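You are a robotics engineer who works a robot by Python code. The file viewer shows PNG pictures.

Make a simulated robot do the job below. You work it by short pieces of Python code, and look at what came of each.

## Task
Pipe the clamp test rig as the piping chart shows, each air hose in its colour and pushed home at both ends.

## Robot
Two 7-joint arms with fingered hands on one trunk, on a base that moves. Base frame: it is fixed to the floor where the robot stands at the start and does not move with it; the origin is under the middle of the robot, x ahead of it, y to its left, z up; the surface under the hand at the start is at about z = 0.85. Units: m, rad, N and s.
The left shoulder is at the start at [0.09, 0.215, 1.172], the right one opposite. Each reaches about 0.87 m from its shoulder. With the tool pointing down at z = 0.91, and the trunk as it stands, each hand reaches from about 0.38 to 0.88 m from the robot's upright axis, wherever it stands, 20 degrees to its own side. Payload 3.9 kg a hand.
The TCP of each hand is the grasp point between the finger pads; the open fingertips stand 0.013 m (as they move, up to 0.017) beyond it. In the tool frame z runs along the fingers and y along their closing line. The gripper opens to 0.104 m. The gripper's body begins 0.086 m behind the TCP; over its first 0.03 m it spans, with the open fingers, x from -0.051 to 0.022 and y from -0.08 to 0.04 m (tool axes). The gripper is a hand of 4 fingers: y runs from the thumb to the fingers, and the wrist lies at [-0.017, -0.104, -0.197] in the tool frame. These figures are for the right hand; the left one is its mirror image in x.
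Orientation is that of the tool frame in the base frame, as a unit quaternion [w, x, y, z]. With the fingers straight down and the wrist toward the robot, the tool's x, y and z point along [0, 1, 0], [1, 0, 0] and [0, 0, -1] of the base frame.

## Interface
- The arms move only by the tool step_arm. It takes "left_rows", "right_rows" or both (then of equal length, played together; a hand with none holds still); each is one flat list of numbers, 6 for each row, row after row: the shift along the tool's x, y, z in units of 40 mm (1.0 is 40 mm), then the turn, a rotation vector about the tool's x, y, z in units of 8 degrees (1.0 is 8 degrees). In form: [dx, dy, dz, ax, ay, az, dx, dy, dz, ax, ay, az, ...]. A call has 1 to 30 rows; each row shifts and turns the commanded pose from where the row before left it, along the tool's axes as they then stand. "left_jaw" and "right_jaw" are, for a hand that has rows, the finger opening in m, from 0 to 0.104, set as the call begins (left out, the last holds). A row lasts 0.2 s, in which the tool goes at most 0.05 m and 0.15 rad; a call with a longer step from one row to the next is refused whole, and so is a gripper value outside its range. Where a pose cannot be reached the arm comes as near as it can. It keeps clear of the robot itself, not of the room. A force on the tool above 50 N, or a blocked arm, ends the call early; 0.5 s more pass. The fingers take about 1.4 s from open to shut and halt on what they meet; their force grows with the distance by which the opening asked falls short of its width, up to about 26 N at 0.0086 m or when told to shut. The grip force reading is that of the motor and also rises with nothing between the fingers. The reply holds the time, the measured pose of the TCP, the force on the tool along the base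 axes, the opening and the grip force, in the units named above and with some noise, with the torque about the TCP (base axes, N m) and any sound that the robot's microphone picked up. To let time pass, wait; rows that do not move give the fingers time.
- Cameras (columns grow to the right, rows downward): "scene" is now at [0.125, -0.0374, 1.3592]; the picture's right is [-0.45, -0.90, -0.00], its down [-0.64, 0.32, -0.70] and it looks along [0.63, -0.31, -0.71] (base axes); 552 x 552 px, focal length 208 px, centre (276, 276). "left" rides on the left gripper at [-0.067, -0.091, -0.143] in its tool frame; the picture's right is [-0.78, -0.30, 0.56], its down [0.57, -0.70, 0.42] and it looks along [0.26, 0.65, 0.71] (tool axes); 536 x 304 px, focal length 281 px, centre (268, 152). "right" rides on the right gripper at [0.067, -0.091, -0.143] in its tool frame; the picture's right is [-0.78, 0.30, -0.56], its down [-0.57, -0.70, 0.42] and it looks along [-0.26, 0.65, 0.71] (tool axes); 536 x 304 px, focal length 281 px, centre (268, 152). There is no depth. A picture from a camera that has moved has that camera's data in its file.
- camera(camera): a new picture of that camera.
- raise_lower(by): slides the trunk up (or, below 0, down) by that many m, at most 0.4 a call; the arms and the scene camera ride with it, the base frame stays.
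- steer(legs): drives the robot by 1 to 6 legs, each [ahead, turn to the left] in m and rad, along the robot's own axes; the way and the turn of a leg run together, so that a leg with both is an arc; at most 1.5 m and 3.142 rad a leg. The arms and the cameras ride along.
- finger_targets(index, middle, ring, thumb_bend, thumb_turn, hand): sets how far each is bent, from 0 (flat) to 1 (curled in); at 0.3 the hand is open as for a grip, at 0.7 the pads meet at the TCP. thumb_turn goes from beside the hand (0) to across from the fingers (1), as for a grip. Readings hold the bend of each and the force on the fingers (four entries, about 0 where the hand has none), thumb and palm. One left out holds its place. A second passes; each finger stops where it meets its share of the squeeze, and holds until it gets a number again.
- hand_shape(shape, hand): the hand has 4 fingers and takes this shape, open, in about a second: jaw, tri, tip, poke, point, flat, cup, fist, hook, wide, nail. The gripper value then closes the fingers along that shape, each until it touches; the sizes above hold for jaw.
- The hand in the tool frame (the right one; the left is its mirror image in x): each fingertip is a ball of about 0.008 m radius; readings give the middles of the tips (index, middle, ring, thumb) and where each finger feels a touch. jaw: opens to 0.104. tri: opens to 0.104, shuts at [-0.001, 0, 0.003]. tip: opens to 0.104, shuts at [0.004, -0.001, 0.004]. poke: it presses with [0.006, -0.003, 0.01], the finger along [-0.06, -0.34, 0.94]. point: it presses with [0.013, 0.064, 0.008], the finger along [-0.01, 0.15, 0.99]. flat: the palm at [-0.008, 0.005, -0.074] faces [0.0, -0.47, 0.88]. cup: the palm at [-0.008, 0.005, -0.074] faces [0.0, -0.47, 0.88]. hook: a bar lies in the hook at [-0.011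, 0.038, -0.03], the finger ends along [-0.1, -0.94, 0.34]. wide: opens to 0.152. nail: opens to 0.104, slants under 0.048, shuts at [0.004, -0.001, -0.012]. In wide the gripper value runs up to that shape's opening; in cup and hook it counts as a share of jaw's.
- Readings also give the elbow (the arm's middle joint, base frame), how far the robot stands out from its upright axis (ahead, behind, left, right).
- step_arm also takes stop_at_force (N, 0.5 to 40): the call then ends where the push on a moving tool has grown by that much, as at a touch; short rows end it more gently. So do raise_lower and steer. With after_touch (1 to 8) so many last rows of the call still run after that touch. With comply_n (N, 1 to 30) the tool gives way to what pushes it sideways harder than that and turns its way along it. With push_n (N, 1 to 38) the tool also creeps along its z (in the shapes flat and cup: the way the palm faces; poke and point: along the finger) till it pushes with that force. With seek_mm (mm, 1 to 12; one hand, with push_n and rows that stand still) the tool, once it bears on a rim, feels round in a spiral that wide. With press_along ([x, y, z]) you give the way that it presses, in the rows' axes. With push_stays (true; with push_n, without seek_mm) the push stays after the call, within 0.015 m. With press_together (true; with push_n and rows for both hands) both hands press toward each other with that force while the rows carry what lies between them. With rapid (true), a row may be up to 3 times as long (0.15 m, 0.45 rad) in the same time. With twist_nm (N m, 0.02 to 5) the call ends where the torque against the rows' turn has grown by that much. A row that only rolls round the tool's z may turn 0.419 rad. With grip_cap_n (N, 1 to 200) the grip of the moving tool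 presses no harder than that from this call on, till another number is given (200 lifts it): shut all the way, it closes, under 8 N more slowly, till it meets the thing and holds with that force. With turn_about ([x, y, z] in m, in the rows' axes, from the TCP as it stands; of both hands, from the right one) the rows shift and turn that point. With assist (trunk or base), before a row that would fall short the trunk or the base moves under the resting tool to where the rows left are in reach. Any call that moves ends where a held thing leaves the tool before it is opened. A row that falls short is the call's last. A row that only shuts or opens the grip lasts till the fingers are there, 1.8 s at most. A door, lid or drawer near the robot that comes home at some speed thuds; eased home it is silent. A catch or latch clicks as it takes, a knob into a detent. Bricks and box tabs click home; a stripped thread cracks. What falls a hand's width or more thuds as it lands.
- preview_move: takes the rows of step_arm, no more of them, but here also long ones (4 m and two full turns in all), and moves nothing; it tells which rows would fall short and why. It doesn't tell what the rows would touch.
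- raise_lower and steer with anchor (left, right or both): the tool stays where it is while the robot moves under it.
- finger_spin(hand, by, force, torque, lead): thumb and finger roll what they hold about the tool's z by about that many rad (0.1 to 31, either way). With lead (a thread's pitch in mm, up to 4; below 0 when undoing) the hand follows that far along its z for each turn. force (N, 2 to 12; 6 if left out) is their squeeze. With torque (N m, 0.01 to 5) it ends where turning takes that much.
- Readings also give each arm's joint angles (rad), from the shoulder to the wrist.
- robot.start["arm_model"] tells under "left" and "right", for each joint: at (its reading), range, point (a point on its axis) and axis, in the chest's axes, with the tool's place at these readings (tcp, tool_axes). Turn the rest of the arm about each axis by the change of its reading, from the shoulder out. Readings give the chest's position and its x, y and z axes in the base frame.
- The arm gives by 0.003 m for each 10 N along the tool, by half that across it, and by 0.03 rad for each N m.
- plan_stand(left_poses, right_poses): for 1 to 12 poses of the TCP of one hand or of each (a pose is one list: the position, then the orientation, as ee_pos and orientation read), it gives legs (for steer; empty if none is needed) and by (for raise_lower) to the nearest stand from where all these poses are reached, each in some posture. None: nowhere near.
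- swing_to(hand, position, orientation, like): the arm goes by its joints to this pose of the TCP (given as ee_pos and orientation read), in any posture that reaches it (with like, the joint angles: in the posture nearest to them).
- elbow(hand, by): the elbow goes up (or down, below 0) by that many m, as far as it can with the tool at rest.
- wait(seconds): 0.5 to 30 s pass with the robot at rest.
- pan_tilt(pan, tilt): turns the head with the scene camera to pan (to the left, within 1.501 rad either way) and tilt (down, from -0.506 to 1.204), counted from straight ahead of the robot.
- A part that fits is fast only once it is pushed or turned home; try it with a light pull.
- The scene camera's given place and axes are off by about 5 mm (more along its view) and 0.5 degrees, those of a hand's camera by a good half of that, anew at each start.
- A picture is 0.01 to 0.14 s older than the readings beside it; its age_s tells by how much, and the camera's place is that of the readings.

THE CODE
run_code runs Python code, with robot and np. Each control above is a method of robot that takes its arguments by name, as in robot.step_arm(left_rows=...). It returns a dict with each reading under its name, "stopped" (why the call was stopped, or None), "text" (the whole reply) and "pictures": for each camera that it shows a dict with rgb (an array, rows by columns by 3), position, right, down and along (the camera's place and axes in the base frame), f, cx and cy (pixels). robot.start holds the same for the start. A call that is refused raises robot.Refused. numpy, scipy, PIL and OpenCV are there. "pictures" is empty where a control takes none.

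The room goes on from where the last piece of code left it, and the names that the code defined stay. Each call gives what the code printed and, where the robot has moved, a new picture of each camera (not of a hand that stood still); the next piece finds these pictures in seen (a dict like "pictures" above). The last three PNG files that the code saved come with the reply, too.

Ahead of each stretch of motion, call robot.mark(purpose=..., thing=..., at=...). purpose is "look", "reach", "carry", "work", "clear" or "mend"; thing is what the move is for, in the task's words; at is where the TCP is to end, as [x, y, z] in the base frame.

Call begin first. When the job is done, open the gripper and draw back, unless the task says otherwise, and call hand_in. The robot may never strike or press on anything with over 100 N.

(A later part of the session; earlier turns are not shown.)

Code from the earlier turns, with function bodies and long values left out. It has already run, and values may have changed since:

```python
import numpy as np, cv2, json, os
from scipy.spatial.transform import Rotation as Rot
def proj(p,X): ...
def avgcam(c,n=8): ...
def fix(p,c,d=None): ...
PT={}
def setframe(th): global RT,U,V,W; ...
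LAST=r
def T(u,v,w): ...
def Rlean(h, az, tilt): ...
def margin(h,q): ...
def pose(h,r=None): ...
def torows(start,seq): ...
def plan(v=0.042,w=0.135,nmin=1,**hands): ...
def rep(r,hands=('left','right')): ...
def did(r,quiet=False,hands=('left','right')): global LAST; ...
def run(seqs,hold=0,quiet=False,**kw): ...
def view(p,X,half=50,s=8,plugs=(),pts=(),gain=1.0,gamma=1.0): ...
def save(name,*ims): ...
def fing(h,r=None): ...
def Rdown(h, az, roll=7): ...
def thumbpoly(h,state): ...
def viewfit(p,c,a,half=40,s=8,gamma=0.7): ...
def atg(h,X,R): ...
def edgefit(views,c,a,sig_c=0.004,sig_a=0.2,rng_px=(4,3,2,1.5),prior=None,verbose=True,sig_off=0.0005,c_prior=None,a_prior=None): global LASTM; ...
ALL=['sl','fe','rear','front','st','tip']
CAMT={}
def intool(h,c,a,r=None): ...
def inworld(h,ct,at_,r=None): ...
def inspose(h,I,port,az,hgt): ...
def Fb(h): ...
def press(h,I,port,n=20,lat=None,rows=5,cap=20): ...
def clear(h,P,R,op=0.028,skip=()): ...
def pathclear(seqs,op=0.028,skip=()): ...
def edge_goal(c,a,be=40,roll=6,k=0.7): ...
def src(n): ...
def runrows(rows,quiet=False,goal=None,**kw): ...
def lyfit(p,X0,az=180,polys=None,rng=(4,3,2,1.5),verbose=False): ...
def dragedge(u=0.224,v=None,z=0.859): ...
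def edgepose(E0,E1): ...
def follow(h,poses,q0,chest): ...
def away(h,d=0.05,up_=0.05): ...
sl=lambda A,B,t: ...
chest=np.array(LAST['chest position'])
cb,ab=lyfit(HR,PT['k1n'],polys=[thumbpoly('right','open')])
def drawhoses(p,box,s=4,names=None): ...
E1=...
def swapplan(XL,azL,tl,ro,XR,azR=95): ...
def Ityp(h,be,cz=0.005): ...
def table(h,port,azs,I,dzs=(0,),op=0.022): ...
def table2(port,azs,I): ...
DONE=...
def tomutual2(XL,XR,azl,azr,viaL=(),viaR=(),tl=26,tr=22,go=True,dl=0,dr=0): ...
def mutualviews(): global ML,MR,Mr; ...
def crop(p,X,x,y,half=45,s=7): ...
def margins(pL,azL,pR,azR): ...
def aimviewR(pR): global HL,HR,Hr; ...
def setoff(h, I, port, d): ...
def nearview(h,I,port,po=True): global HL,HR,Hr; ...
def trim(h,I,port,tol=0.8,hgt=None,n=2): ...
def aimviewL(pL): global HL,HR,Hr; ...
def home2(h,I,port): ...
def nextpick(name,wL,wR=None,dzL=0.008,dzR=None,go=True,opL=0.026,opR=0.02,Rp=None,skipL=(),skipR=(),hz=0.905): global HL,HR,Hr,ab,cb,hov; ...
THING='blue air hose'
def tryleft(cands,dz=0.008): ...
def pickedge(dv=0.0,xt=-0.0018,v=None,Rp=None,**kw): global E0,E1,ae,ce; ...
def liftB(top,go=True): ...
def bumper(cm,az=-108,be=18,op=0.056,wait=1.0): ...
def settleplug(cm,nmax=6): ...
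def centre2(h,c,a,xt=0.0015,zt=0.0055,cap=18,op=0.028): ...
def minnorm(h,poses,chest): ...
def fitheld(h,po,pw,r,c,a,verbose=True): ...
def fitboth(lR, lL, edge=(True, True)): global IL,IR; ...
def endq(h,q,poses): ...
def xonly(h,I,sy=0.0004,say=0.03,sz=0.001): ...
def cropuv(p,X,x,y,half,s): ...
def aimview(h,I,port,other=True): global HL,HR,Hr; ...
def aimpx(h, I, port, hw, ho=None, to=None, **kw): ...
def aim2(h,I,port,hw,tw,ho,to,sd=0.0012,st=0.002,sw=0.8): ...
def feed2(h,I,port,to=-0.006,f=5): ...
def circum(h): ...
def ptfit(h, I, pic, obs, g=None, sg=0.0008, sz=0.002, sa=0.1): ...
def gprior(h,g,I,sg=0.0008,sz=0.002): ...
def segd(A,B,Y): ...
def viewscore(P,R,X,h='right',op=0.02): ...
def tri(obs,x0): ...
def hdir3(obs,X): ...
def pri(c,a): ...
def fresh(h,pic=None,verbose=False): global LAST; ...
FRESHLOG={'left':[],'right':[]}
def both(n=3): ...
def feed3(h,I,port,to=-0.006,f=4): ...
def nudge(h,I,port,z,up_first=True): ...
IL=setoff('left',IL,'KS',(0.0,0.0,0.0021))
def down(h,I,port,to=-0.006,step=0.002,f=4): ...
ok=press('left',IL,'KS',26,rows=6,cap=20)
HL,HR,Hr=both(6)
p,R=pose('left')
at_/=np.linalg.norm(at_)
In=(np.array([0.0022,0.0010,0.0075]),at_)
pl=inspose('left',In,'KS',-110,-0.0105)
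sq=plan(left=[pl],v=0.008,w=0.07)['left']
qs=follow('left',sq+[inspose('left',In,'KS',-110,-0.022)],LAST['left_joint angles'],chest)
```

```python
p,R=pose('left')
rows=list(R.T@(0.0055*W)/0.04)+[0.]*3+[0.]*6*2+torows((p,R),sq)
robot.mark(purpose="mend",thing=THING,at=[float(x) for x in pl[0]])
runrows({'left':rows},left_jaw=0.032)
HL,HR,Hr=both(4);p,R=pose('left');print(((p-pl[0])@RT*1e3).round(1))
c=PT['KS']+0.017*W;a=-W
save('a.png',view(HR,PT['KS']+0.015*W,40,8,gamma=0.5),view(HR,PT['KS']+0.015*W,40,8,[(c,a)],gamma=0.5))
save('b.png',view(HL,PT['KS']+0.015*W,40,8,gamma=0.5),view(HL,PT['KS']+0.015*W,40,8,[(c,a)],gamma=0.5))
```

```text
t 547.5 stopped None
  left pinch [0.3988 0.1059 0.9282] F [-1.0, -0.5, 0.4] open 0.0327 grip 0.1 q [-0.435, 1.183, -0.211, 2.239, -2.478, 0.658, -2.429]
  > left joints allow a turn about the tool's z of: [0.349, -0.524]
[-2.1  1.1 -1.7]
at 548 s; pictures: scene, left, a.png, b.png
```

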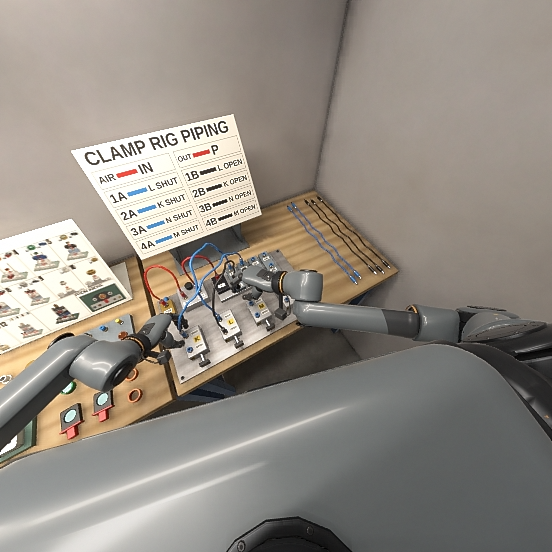

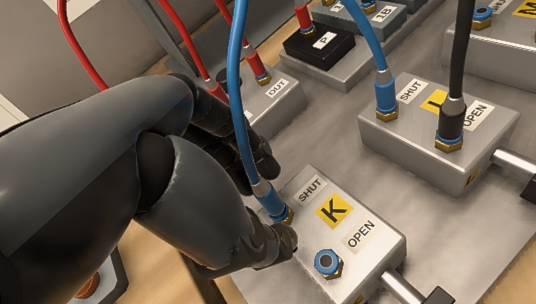

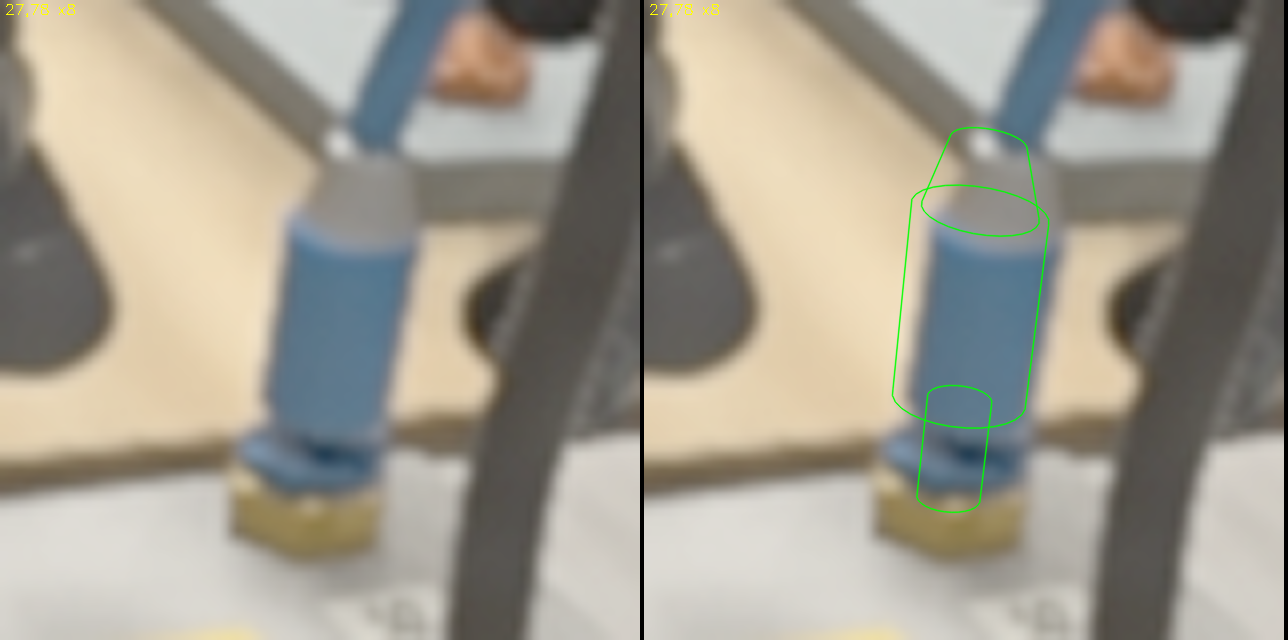

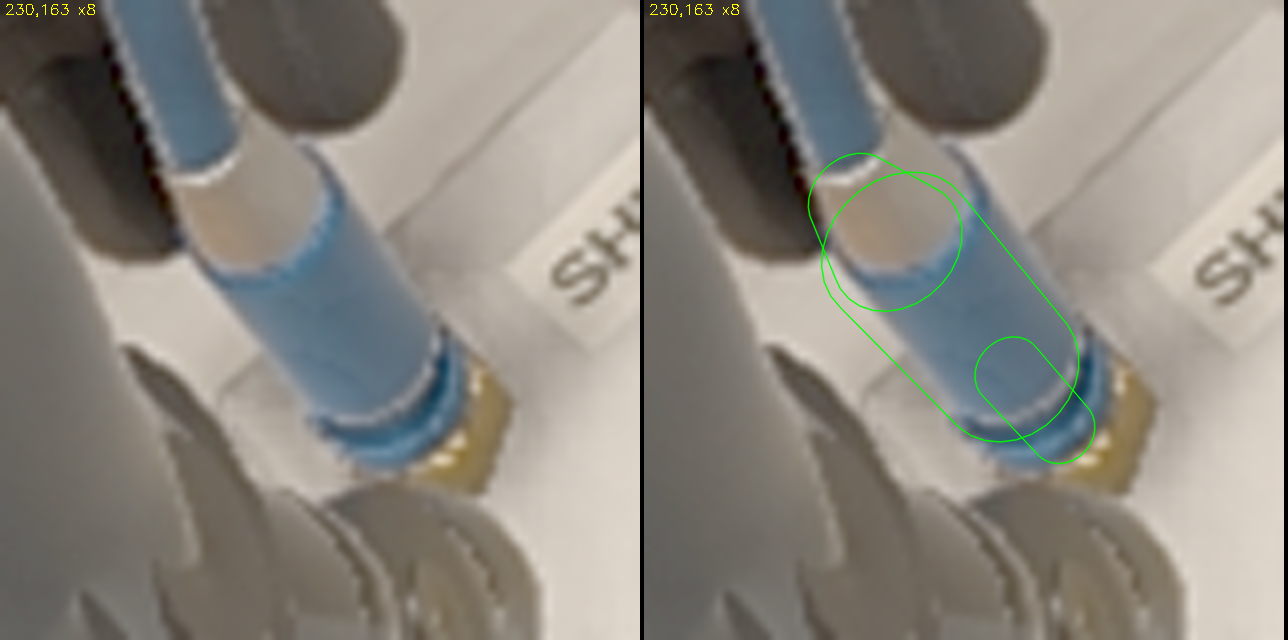

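```python
c,a=edgefit([(HL,ALL,[],1),(HR,ALL,[],1)],PT['KS']+0.0155*W+0.002*U,-W,sig_c=0.004,sig_a=0.15)
print(((c-PT['KS'])@RT*1e3).round(1),(a@RT).round(3))
mouth=c+a*((c-PT['KS'])[2]/-a[2]);print('mouth',((mouth-PT['KS'])@RT*1e3).round(1))
p,R=pose('left');print('grip point in tool',(R.T@(mouth+0.021*W-p)).round(4))
save('b.png',viewfit(HL,c,a,40,8),viewfit(HR,c,a,40,8))
```

```text
fit n 119 rms 0.75 sd mm [0.5 0.5 0.6] deg [0.4 0.3] off [[-0.3, -0.3, -0.1], [-0.2, 0.3, -0.2]]
[ 0.8 -1.6 16.1] [-0.05   0.05  -0.997]
mouth [-0.  -0.7  0. ]
grip point in tool [-0.0005  0.0037  0.0002]
at 548 s; pictures: b.png
```

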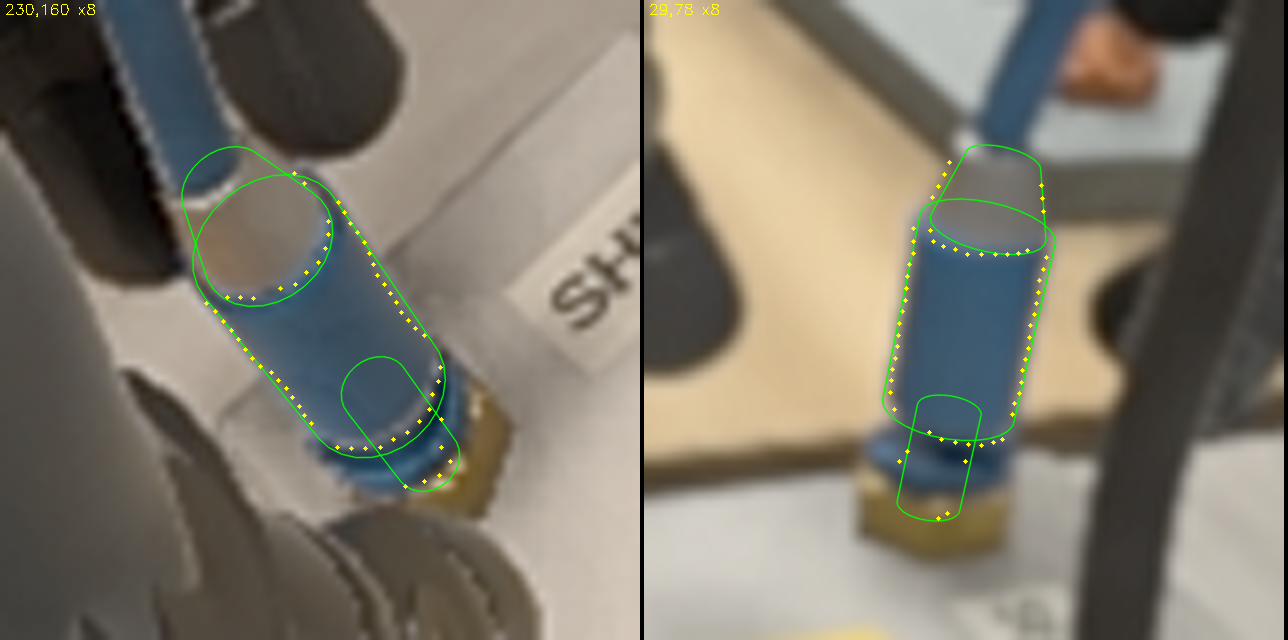

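```python
d=np.array([-0.0017,0.0027,-0.0033])
r=runrows({'left':list(d/0.04)+[0.]*3},quiet=True)
r=runrows({'left':[0.]*6},left_jaw=0.0,grip_cap_n=20);fing('left')
HL,HR,Hr=both(3);IL=intool('left',mouth+0.016*W,-W);print(IL,circum('left'))
save('a.png',view(HR,PT['KS']+0.015*W,40,8,gamma=0.5),view(HL,PT['KS']+0.015*W,40,8,gamma=0.5))
```

```text
t 549.9 stopped None
  left pinch [0.4004 0.1055 0.9331] F [-1.8, 0.6, -0.2] open 0.0055 grip 14.2 q [-0.426, 1.189, -0.208, 2.243, -2.47, 0.668, -2.428]
  > left joints allow a turn about the tool's z of: [0.349, -6.283]
   left_bend [0.68, 0.72, 0.99, 0.67, 1.0]
   left_finger forces [7.9, 3.8, 0.0, 0.1, 11.5, 0.0]
   left_fingertips [[-0.0077, 0.011, 0.0045], [0.0103, 0.0023, 0.0007], [0.0298, -0.0075, -0.0594], [-0.0001, -0.0112, 0.0018]]
   left_touch [[-0.0053, 0.0072, 0.0034], [0.0062, 0.0009, 0.0049], None, [0.0, -0.0053, 0.003]]
   left_wrist_torque [0.01, 0.03, 0.02]
(array([0.0006, 0.0023, 0.0066]), array([ 0.2189, -0.001 ,  0.9757])) (array([-0.0008,  0.0017,  0.0038]), np.float64(0.007072341980079623))
at 550 s; pictures: scene, left, a.png
```

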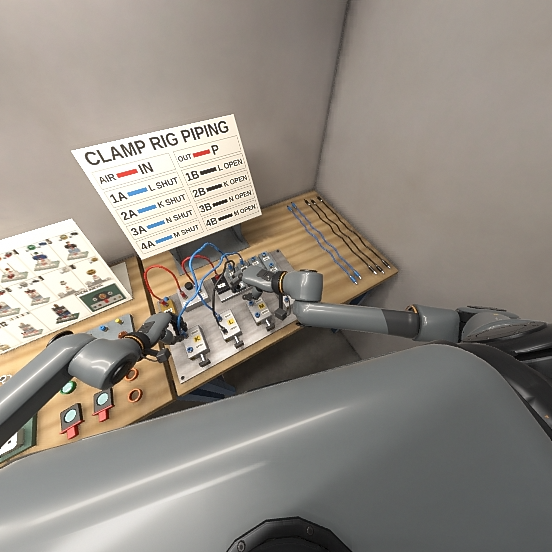

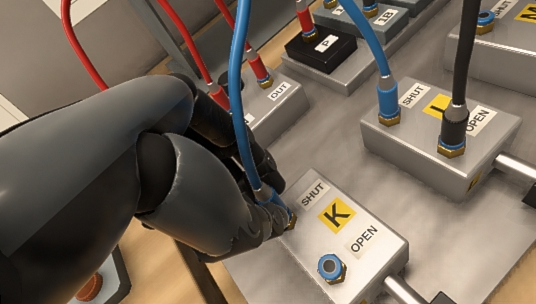

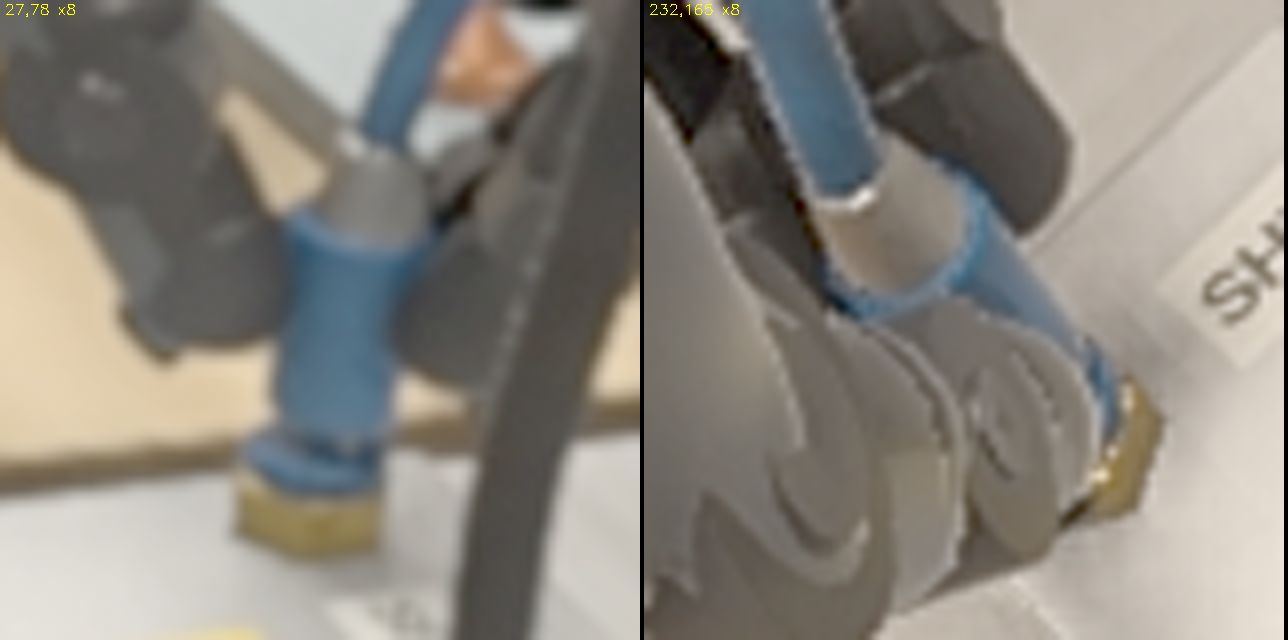

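```python
robot.mark(purpose="work",thing=THING,at=[float(x) for x in pose('left')[0]-0.005*W])
ok=press('left',IL,'KS',25,lat=T(-0.0007,-0.0005,0),rows=7,cap=22);print(ok);fing('left')
HL,HR,Hr=both(4)
if ok: DONE.add('KS')
save('a.png',view(HR,PT['KS']+0.015*W,40,8,gamma=0.5),view(HL,PT['KS']+0.015*W,40,8,gamma=0.5))
```

```text
t 551.5 stopped None
  left pinch [0.3978 0.1039 0.9302] F [-6.9, 8.4, 23.4] open 0.0039 grip 22.0 q [-0.419, 1.178, -0.223, 2.231, -2.482, 0.654, -2.431]
  > left joints allow a turn about the tool's z of: [0.349, -0.524]
press [ -1.1  -2.4 -12.2] [-4.5  9.9 23.4]
False
   left_bend [0.67, 0.74, 1.0, 0.67, 1.0]
   left_finger forces [13.7, 9.7, 0.0, 0.0, 26.4, 0.0]
   left_fingertips [[-0.0077, 0.011, 0.0045], [0.0114, -0.0013, -0.0008], [0.0308, -0.0057, -0.0643], [-0.0006, -0.0095, 0.0025]]
   left_touch [[-0.0051, 0.0078, 0.0021], [0.0057, 0.0009, 0.0022], None, [0.0006, -0.0038, 0.0016]]
   left_wrist_torque [0.0, 0.05, -0.01]
at 552 s; pictures: scene, a.png
```

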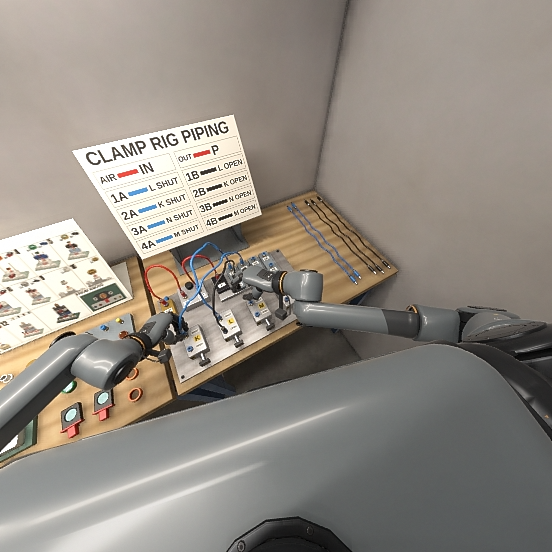

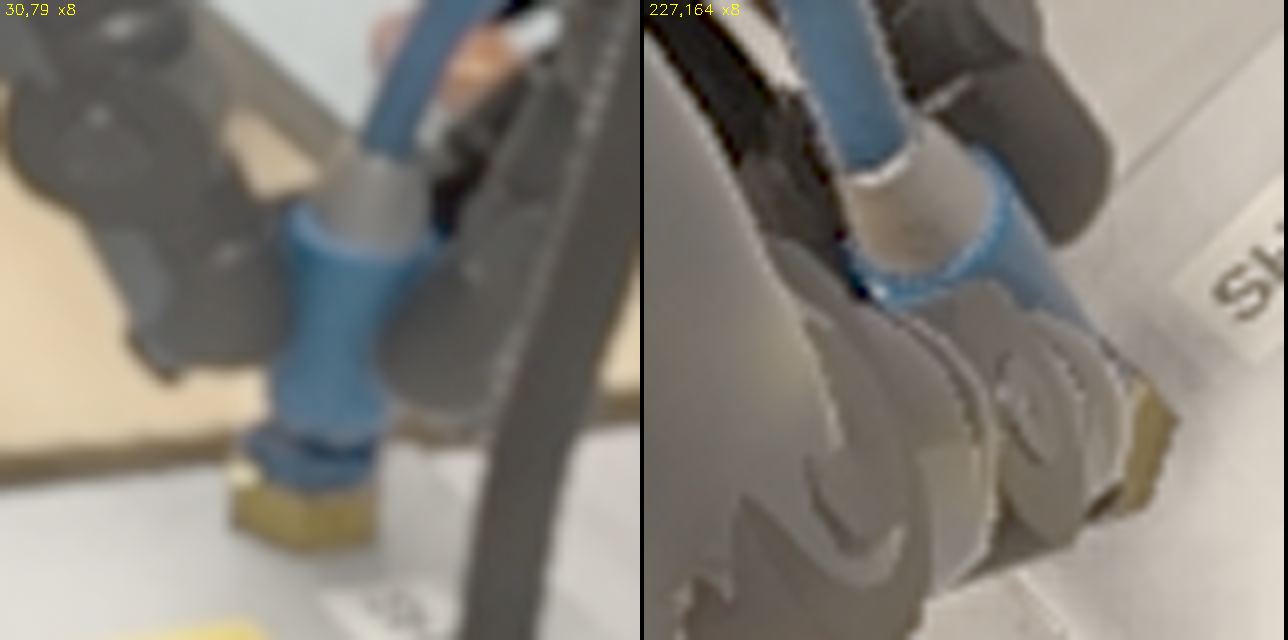

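```python
ok=press('left',IL,'KS',25,lat=T(-0.0012,0.0028,0),rows=7,cap=22);print(ok);fing('left')
HL,HR,Hr=both(4)
if ok: DONE.add('KS')
save('a.png',view(HR,PT['KS']+0.015*W,40,8,gamma=0.5),view(HL,PT['KS']+0.015*W,40,8,gamma=0.5))
```

```text
t 553.3 stopped None
  left pinch [0.3975 0.1053 0.9254] F [-7.2, 2.0, 23.0] open 0.0042 grip 22.2 q [-0.426, 1.178, -0.232, 2.218, -2.489, 0.63, -2.433]
  > left joints allow a turn about the tool's z of: [0.349, -0.524]
  > heard: snap
press [ -1.4  -1.2 -17. ] [-6.4  3.8 23. ]
True
   left_bend [0.67, 0.74, 1.0, 0.68, 1.0]
   left_finger forces [14.6, 7.5, 0.0, 0.0, 24.4, 0.0]
   left_fingertips [[-0.0079, 0.0117, 0.0047], [0.0117, -0.0025, -0.0018], [0.0308, -0.0057, -0.0643], [0.0003, -0.008, 0.0009]]
   left_touch [[-0.0059, 0.008, 0.0036], [0.0061, 0.0008, 0.0004], None, [0.0005, -0.0028, 0.0025]]
   left_wrist_torque [-0.02, -0.02, 0.02]
at 553 s; pictures: scene, left, a.png
```

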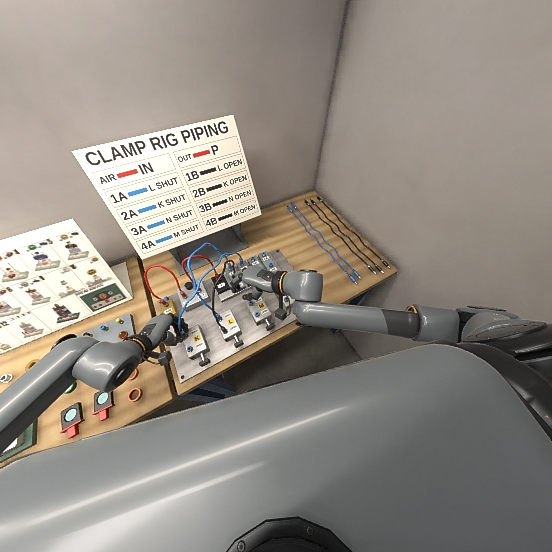

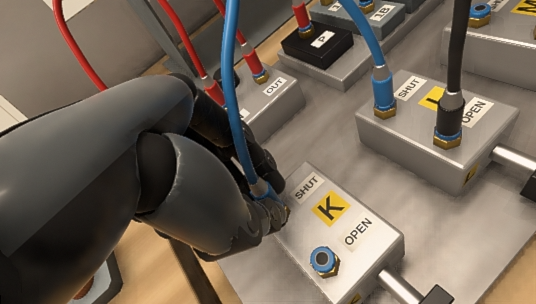

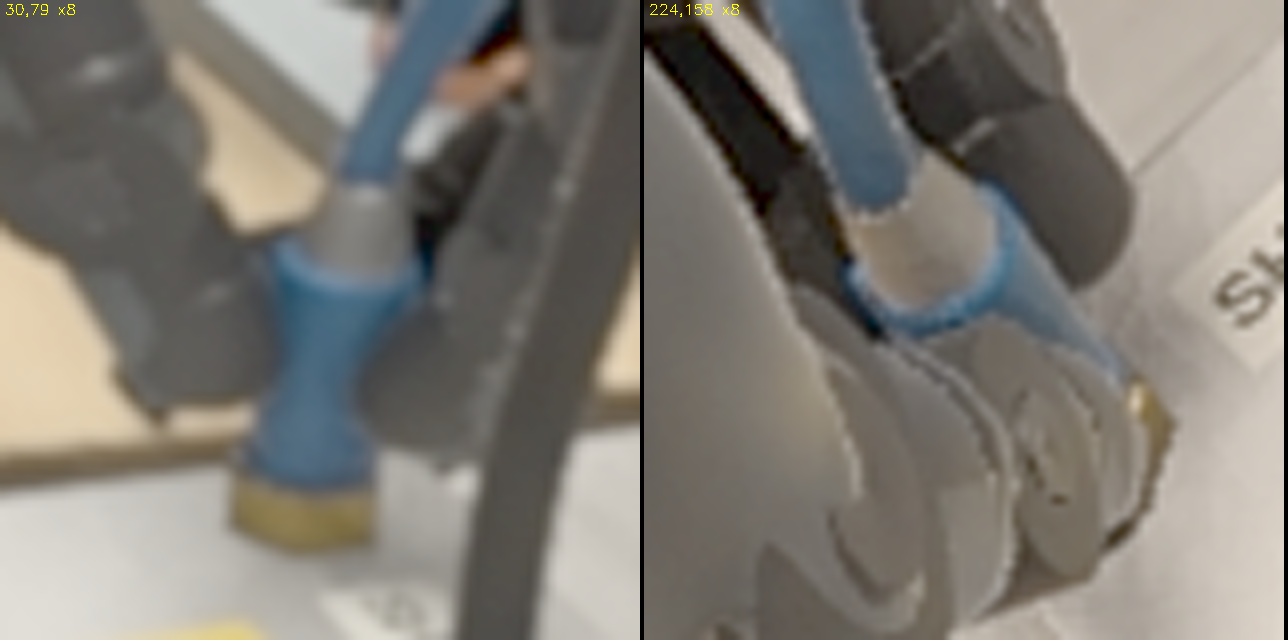

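```python
for h in FRESHLOG:
    A_=np.array([x for x in FRESHLOG[h] if np.abs(x).max()>1e-6]);print(h,len(A_),(A_.mean(0)*1e3).round(2),(A_.std(0)*1e3).round(2))
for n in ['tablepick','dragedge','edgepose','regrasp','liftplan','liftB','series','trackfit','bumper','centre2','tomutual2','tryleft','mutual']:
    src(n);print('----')
```

```text
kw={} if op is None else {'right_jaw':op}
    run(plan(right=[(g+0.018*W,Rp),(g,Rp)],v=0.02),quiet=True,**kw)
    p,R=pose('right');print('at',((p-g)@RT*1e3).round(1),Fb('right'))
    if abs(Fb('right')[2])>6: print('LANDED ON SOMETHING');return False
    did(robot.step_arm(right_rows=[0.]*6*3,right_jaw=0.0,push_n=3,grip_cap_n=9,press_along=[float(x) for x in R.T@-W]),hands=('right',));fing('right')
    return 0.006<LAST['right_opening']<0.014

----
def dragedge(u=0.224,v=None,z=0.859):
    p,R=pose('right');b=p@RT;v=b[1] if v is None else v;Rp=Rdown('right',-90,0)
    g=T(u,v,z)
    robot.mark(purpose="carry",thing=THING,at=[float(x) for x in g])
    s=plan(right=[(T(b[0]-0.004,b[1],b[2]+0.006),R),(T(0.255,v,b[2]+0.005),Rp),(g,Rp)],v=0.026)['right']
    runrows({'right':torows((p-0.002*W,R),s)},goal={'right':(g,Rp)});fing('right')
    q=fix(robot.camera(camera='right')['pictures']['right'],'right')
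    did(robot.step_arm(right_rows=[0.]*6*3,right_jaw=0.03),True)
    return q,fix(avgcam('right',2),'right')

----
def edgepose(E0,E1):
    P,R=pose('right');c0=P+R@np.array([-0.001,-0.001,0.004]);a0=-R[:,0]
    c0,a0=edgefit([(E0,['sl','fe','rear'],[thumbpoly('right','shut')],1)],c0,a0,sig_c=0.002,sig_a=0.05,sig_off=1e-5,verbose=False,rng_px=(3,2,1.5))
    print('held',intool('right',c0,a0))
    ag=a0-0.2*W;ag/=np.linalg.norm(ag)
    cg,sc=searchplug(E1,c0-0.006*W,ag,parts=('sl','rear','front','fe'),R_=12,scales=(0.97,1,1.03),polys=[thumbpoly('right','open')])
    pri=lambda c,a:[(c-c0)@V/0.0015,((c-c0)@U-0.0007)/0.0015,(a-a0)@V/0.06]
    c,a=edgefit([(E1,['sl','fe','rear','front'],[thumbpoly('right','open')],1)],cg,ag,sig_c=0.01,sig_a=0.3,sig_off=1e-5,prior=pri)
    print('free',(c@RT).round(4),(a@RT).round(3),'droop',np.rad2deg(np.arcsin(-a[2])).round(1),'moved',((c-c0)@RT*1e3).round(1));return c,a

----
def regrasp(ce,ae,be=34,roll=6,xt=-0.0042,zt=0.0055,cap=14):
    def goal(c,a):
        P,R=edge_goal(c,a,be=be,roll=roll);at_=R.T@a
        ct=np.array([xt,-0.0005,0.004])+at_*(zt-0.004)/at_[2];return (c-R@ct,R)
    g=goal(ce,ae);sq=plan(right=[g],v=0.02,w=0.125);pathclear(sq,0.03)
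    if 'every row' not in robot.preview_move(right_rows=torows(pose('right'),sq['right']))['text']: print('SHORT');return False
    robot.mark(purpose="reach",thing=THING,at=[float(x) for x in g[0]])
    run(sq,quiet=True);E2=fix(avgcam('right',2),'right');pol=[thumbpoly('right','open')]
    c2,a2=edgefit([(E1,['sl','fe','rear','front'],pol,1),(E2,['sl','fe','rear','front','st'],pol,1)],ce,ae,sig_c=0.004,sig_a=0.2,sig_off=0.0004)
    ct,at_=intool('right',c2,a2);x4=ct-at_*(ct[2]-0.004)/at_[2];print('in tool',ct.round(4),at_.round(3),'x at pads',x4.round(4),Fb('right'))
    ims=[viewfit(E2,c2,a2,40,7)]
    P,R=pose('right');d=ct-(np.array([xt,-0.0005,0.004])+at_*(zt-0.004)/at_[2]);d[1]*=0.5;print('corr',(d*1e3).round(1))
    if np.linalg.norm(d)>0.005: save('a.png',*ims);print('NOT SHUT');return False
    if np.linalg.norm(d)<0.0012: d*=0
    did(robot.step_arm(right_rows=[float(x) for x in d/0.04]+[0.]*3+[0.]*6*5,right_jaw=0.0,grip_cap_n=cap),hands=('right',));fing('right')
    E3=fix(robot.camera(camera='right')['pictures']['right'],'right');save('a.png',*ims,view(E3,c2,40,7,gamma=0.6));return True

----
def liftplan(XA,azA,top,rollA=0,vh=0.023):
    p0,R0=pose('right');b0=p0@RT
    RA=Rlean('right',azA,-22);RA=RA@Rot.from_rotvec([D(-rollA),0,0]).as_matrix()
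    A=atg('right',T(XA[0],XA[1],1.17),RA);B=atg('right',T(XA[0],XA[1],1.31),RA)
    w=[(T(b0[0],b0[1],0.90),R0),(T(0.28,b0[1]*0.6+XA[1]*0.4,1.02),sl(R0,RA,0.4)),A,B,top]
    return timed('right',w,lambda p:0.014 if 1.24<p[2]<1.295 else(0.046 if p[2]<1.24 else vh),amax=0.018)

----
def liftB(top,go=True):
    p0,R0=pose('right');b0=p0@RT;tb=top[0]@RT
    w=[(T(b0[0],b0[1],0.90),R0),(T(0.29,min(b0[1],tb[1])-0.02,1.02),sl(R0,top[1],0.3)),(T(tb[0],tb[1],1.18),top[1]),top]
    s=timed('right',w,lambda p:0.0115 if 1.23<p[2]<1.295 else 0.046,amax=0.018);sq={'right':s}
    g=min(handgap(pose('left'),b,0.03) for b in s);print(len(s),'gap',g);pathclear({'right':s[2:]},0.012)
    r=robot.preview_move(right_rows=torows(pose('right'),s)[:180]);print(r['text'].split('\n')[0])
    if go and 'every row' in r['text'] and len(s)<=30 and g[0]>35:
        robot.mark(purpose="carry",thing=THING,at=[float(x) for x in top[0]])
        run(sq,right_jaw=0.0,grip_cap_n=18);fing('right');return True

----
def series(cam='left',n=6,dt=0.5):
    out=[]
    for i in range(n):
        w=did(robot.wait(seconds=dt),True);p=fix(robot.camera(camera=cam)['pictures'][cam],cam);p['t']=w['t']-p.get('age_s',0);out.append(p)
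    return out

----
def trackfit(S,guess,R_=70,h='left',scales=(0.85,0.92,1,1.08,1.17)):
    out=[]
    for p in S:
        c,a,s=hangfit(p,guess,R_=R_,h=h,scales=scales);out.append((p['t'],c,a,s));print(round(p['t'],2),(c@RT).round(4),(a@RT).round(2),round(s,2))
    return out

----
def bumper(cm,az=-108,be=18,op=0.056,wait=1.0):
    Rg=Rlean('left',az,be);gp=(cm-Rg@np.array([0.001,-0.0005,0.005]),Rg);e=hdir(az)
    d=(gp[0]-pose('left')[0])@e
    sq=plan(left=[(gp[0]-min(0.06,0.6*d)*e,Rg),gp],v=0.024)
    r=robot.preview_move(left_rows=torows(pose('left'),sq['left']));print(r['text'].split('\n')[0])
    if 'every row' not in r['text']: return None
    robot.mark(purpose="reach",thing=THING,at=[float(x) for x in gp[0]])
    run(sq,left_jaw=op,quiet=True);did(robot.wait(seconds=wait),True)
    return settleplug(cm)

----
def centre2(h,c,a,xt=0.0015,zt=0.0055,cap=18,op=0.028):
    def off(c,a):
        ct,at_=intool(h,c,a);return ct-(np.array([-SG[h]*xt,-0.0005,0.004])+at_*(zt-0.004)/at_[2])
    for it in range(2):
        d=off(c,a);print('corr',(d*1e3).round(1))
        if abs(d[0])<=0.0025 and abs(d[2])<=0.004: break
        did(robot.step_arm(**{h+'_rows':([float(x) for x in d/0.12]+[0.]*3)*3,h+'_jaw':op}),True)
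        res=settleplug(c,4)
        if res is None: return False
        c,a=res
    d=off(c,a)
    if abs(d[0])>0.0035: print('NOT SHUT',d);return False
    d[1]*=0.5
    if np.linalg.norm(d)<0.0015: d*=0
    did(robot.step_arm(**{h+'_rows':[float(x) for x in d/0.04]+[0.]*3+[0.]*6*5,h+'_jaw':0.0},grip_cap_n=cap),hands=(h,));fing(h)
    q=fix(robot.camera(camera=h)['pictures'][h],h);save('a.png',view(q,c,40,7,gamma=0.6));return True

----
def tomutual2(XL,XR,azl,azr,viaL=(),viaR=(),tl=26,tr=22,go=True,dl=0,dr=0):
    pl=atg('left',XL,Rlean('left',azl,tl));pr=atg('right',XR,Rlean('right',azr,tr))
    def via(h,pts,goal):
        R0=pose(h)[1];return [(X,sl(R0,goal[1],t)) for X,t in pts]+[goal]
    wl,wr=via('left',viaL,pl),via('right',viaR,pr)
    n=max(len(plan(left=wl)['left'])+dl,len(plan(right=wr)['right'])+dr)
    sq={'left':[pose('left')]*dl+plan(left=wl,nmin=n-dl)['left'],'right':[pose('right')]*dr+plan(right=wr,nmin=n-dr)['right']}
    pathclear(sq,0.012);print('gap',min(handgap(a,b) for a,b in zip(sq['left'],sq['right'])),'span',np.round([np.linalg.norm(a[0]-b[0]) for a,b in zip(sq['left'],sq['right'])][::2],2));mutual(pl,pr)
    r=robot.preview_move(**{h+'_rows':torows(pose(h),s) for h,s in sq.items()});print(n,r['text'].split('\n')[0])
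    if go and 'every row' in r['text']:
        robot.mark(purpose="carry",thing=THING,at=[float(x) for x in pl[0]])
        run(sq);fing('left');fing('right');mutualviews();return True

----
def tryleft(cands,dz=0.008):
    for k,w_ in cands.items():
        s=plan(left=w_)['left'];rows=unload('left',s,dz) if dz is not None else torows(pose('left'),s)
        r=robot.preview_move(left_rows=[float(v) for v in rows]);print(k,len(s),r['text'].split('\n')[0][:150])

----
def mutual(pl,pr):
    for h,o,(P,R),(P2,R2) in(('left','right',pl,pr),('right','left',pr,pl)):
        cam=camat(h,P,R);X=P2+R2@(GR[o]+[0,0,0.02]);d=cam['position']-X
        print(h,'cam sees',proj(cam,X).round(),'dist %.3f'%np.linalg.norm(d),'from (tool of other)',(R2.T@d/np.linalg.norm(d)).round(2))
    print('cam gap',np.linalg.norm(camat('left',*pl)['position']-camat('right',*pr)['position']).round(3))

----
at 553 s; pictures: none, as the robot has not moved
```

```python
for h in FRESHLOG:
    A_=np.array([x for x in FRESHLOG[h] if np.abs(x).max()>1e-6]);print(h,len(A_),(A_.mean(0)*1e3).round(2),(A_.std(0)*1e3).round(2))
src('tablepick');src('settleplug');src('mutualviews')
print(CAMT['left'][0],CAMT['right'][0])
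```

```text
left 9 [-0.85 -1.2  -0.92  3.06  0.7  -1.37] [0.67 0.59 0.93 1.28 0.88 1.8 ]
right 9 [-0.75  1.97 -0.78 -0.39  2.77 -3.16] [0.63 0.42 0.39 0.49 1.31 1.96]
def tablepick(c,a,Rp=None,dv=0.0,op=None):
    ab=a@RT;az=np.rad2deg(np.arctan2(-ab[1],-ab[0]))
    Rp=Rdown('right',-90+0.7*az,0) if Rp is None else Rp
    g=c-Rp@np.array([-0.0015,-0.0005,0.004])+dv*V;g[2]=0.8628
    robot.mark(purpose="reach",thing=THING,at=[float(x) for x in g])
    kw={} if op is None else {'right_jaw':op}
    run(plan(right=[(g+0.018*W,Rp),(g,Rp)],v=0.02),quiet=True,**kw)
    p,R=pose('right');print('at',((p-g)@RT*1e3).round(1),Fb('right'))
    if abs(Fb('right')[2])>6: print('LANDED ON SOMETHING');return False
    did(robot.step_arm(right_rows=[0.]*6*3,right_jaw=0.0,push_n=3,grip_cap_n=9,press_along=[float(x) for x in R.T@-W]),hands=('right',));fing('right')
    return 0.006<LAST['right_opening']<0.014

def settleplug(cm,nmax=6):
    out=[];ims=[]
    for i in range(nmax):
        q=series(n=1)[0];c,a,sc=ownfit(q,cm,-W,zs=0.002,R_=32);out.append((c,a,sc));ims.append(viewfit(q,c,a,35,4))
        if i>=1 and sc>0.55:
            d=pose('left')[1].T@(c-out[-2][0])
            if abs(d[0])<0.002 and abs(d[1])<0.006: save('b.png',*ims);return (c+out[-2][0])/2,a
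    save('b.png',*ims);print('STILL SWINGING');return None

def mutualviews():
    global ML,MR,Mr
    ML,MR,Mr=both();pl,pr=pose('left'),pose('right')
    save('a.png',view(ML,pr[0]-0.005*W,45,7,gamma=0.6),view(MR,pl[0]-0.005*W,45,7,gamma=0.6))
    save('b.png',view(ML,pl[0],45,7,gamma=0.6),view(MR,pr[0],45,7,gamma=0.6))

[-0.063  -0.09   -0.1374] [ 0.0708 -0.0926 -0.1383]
at 553 s; pictures: none, as the robot has not moved
```

```python
for h in FRESHLOG:
    m=np.array([x for x in FRESHLOG[h] if np.abs(x).max()>1e-6]).mean(0);o,A,f=CAMT[h];Q=Rot.from_rotvec(m[3:]).as_matrix();CAMT[h]=(Q@o+m[:3],Q@A,f);print(h,CAMT[h][0]);FRESHLOG[h]=[]
_run0,_runrows0=run,runrows
def run(seqs,hold=0,quiet=False,**kw):
    r=_run0(seqs,hold,True,**kw)
    if not quiet: rep(r,tuple(seqs))
    for h in('left','right'): fresh(h)
    if not quiet:
        for h,s in seqs.items():
            p,R=pose(h);print('  err',h,((p-s[-1][0])@RT*1000).round(1),'mm',np.rad2deg(Rot.from_matrix(R@s[-1][1].T).magnitude()).round(2),'deg')
    return r
def runrows(rows,quiet=False,goal=None,**kw):
    r=_runrows0(rows,True,None,**kw)
    if not quiet: rep(r,tuple(rows))
    for h in('left','right'): fresh(h)
    if not quiet:
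        for h,g in (goal or {}).items():
            p,R=pose(h);print('  err',h,((p-g[0])@RT*1000).round(1),'mm',np.rad2deg(Rot.from_matrix(R@g[1].T).magnitude()).round(2),'deg')
    return r
def tablepick(c,a,Rp=None,dv=0.0,op=None,z=0.8640):
    ab=a@RT;az=np.rad2deg(np.arctan2(-ab[1],-ab[0]))
    Rp=Rdown('right',-90+0.7*az,0) if Rp is None else Rp
    g=c-Rp@np.array([-0.0015,-0.0005,0.004])+dv*V;g[2]=z
    robot.mark(purpose="reach",thing=THING,at=[float(x) for x in g])
    kw={} if op is None else {'right_jaw':op}
    run(plan(right=[(g+0.018*W,Rp),(g,Rp)],v=0.02),quiet=True,**kw)
    p,R=pose('right');print('at',((p-g)@RT*1e3).round(1),Fb('right'))
    if abs(Fb('right')[2])>6: print('LANDED ON SOMETHING');return False
    did(robot.step_arm(right_rows=[0.]*6*3,right_jaw=0.0,push_n=3,grip_cap_n=9,press_along=[float(x) for x in R.T@-W]),hands=('right',));fing('right');fresh('right')
    return 0.006<LAST['right_opening']<0.014
def regrasp(ce,ae,be=34,roll=6,xt=-0.0042,zt=0.0055,cap=14,pre=0.002):
    def goal(c,a):
        P,R=edge_goal(c,a,be=be,roll=roll);at_=R.T@a
        ct=np.array([xt,-0.0005,0.004])+at_*(zt-pre-0.004)/at_[2];return (c-R@ct,R)
    g=goal(ce,ae);sq=plan(right=[g],v=0.02,w=0.125);pathclear(sq,0.03)
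    if 'every row' not in robot.preview_move(right_rows=torows(pose('right'),sq['right']))['text']: print('SHORT');return False
    robot.mark(purpose="reach",thing=THING,at=[float(x) for x in g[0]])
    run(sq,quiet=True);E2=fix(avgcam('right',2),'right');pol=[thumbpoly('right','open')]
    c2,a2=edgefit([(E1,['sl','fe','rear','front'],pol,1),(E2,['sl','fe','rear','front','st'],pol,1)],ce,ae,sig_c=0.004,sig_a=0.2,sig_off=0.0004)
    ct,at_=intool('right',c2,a2);x4=ct-at_*(ct[2]-0.004)/at_[2];print('in tool',ct.round(4),at_.round(3),'x at pads',x4.round(4),Fb('right'))
    ims=[viewfit(E2,c2,a2,40,7)]
    P,R=pose('right');d=ct-(np.array([xt,-0.0005,0.004])+at_*(zt-0.004)/at_[2]);d[1]*=0.5;print('corr',(d*1e3).round(1))
    if np.linalg.norm(d)>0.006: save('a.png',*ims);print('NOT SHUT');return False
    if np.linalg.norm(d)<0.0008: d*=0
    did(robot.step_arm(right_rows=[float(x) for x in d/0.04]+[0.]*3+[0.]*6*5,right_jaw=0.0,grip_cap_n=cap),hands=('right',));fing('right')
    E3=fix(robot.camera(camera='right')['pictures']['right'],'right');fresh('right',E3);save('a.png',*ims,view(E3,c2,40,7,gamma=0.6));return True
HL,HR,Hr=both(1);FRESHLOG={'left':[],'right':[]}
THING='black air hose'
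wait_=atg('left',T(0.45,-0.26,1.145),Rlean('left',-105,24))
wL=away('left')+[atg('left',T(0.40,0.08,1.14),Rlean('left',-118,28)),atg('left',T(0.44,-0.08,1.21),Rlean('left',-105,24)),wait_]
p0,R0=pose('right');Rp=Rdown('right',-90,0)
wR=[(T(0.39,-0.2,1.0),sl(R0,Rp,0.2)),(T(0.37,-0.38,1.0),sl(R0,Rp,0.6))]
nextpick('k2n',wL,wR,dzL=0.008,dzR=None,go=False,skipL=('KS','2A-KS'))
```

```text
left [-0.0641 -0.0907 -0.1385]
right [ 0.0694 -0.0909 -0.1393]
 clearance left [((21, 'KO', 'thumb'), 0), ((43, 'K', 'middle'), 1), ((61, '1A-LS', 'middle'), 9)]
 clearance right [((43, 'bench', 'thumb'), 18), ((45, 'MS', 'thumb'), 0), ((53, 'MS', 'thumb'), 1)]
gap (176, 'index', 'index')
20 every row is in reach
at 553 s; pictures: scene
```

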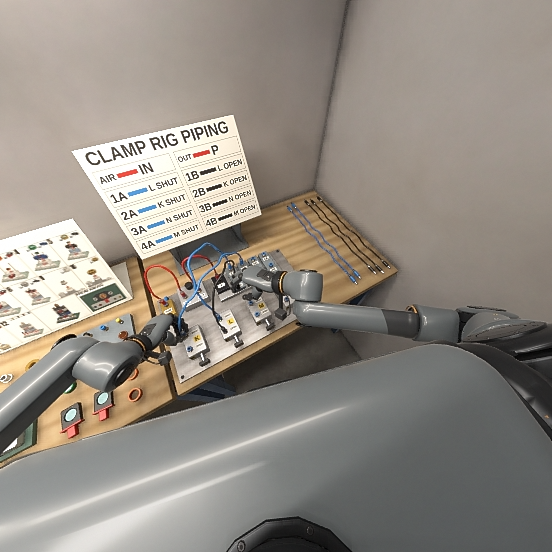

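```python
nextpick('k2n',wL,wR,dzL=0.008,dzR=None,go=True,skipL=('KS','2A-KS'))
```

```text
clearance left [((21, 'KO', 'thumb'), 0), ((43, 'K', 'middle'), 1), ((61, '1A-LS', 'middle'), 9)]
 clearance right [((43, 'bench', 'thumb'), 18), ((45, 'MS', 'thumb'), 0), ((53, 'MS', 'thumb'), 1)]
gap (176, 'index', 'index')
20 every row is in reach
t 559.3 stopped None
  left pinch [ 0.4559 -0.2653  1.1388] F [0.2, 0.5, -0.2] open 0.0252 grip 0.1 q [1.641, 0.696, -1.468, 1.785, -2.11, 0.993, -1.333]
  right pinch [ 0.3311 -0.6     0.901 ] F [0.8, 1.4, 0.2] open 0.0204 grip 0.1 q [-0.051, 0.798, -0.281, 1.709, 0.099, -1.468, 1.672]
  > left joints allow a turn about the tool's z of: [0.698, -5.061]
  > right joints allow a turn about the tool's z of: [1.047, -1.396]
  err right [ 1.3 -2.  -0. ] mm 0.22 deg
  err left [ 6.7 -0.  -7.5] mm 0.8 deg
[ 0.3265 -0.6001  0.8557] [-1.     0.009 -0.   ]
at 559 s; pictures: scene, right, left, a.png
```

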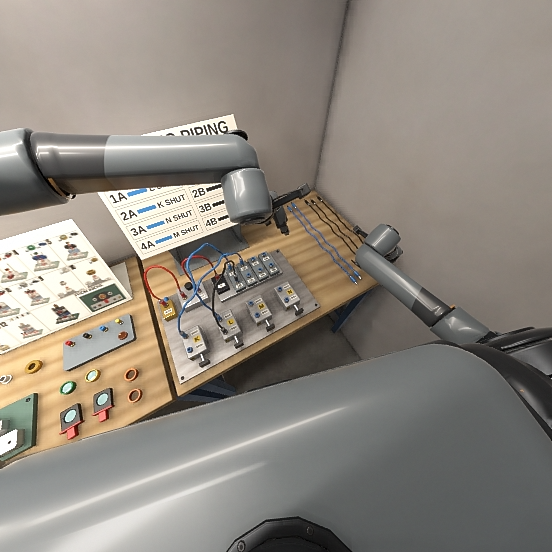

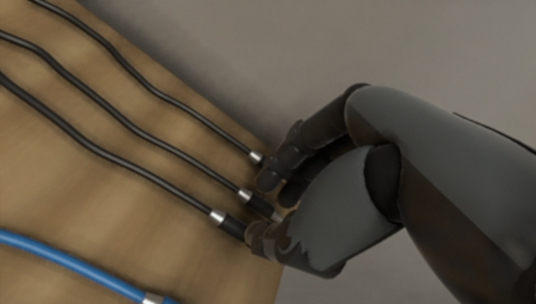

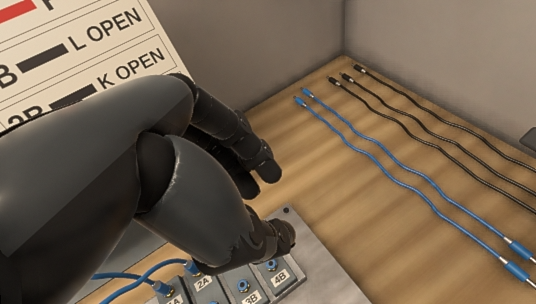

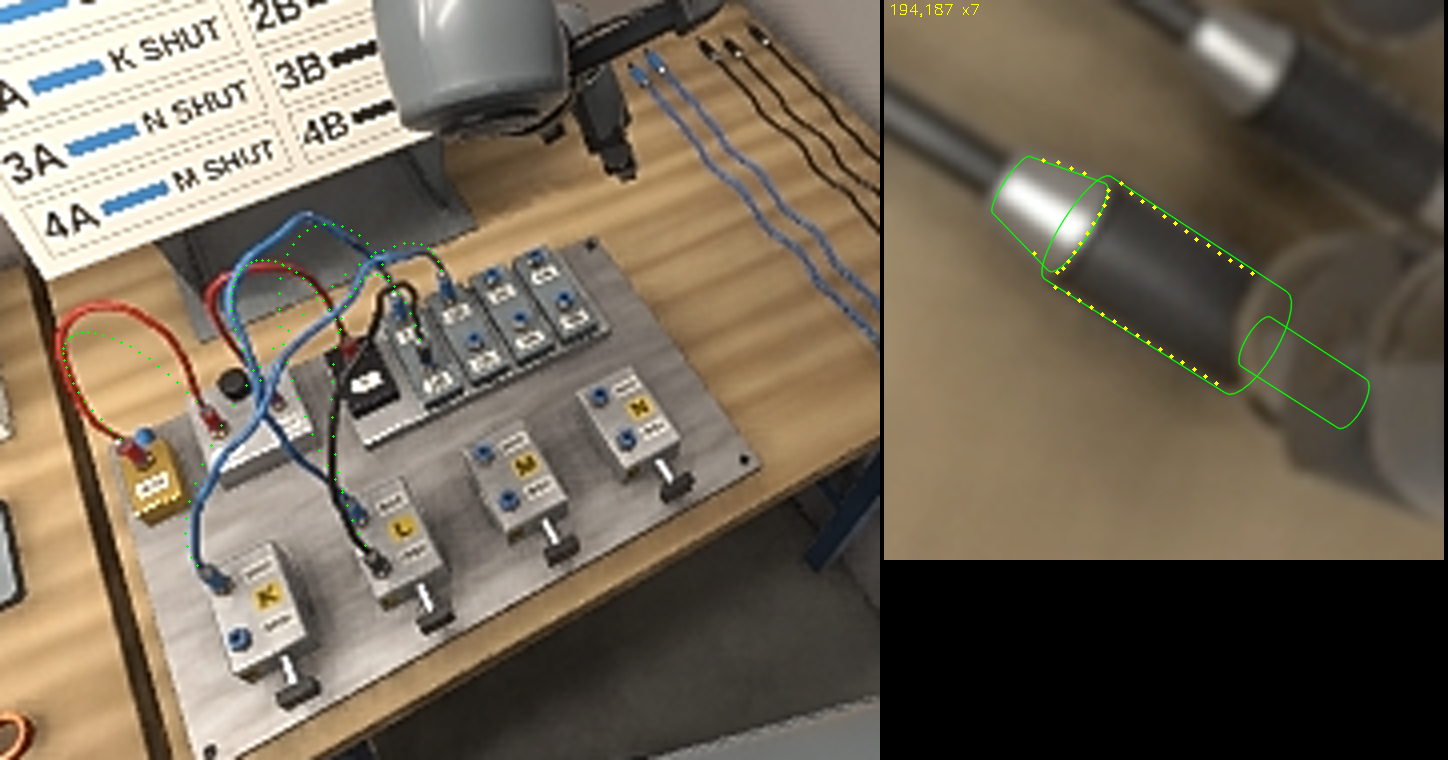

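```python
c3,a3=lyfit(HR,PT['k3n'],polys=[thumbpoly('right','open')],rng=(6,4,3,2,1.5));print((c3@RT).round(4),(a3@RT).round(2))
ok=tablepick(cb,ab,dv=0.001,op=0.017);print(ok)
if ok:
    E0,E1=dragedge();ce,ae=edgepose(E0,E1);save('b.png',viewfit(E1,ce,ae,40,7))
    if 5<np.rad2deg(np.arcsin(-ae[2]))<30: print(regrasp(ce,ae,xt=-0.0018,zt=0.0045,cap=18))
```

```text
[ 0.3141 -0.6285  0.8556] [-1.   -0.04 -0.02]
at [1.2 3.8 2.2] [0.1 1.1 3.8]
t 561.9 stopped None
  right pinch [ 0.3332 -0.5971  0.8614] F [0.0, 0.7, 3.4] open 0.0054 grip 5.3 q [-0.033, 0.747, -0.33, 1.597, 0.045, -1.382, 1.714]
  > right joints allow a turn about the tool's z of: [1.92, -1.396]
   right_bend [0.68, 0.68, 0.98, 0.68, 1.0]
   right_finger forces [1.4, 2.6, 0.1, 0.1, 6.3, 0.1]
   right_fingertips [[0.0075, 0.01, 0.0042], [-0.0113, 0.0099, 0.0037], [-0.0308, -0.0062, -0.059], [0.0, -0.0119, 0.0024]]
   right_touch [[0.0085, 0.0049, 0.0063], [-0.0108, 0.0046, 0.0063], None, [-0.0003, -0.0067, 0.0067]]
   right_wrist_torque [-0.01, 0.03, 0.02]
False
at 562 s; pictures: scene, right
```

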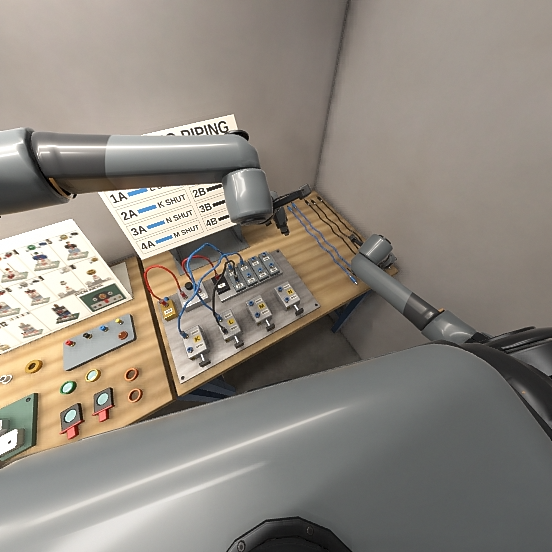

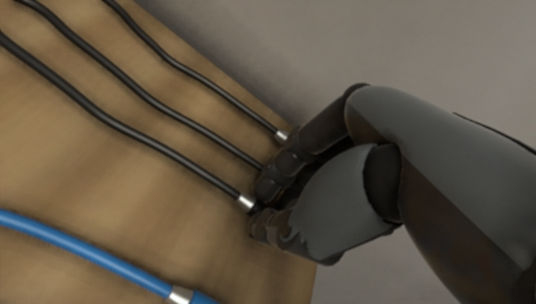

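```python
HL,HR,Hr=both(3);P,R=pose('right');print(P@RT)
c0=P+R@np.array([-0.001,-0.001,0.008]);a0=-R[:,0]
c0,a0=edgefit([(HR,['sl','fe','rear'],[thumbpoly('right','shut')],1)],c0,a0,sig_c=0.003,sig_a=0.05,sig_off=1e-5,rng_px=(4,3,2,1.5),prior=lambda c,a:[(c[2]-0.8557)/0.0004,a[2]/0.02])
print(intool('right',c0,a0),c0@RT)
save('a.png',viewfit(HR,c0,a0,40,8),view(HR,c0,40,8,gamma=0.5))
```

```text
[ 0.3284 -0.5979  0.8652]
fit n 28 rms 0.7 sd mm [0.3 0.3 0.4] deg [1.3 0.9] off [[0.0, 0.0, -0.0]]
(array([-0.0017, -0.0006,  0.0095]), array([-0.9999, -0.0045, -0.009 ])) [ 0.3267 -0.5973  0.8557]
at 562 s; pictures: a.png
```

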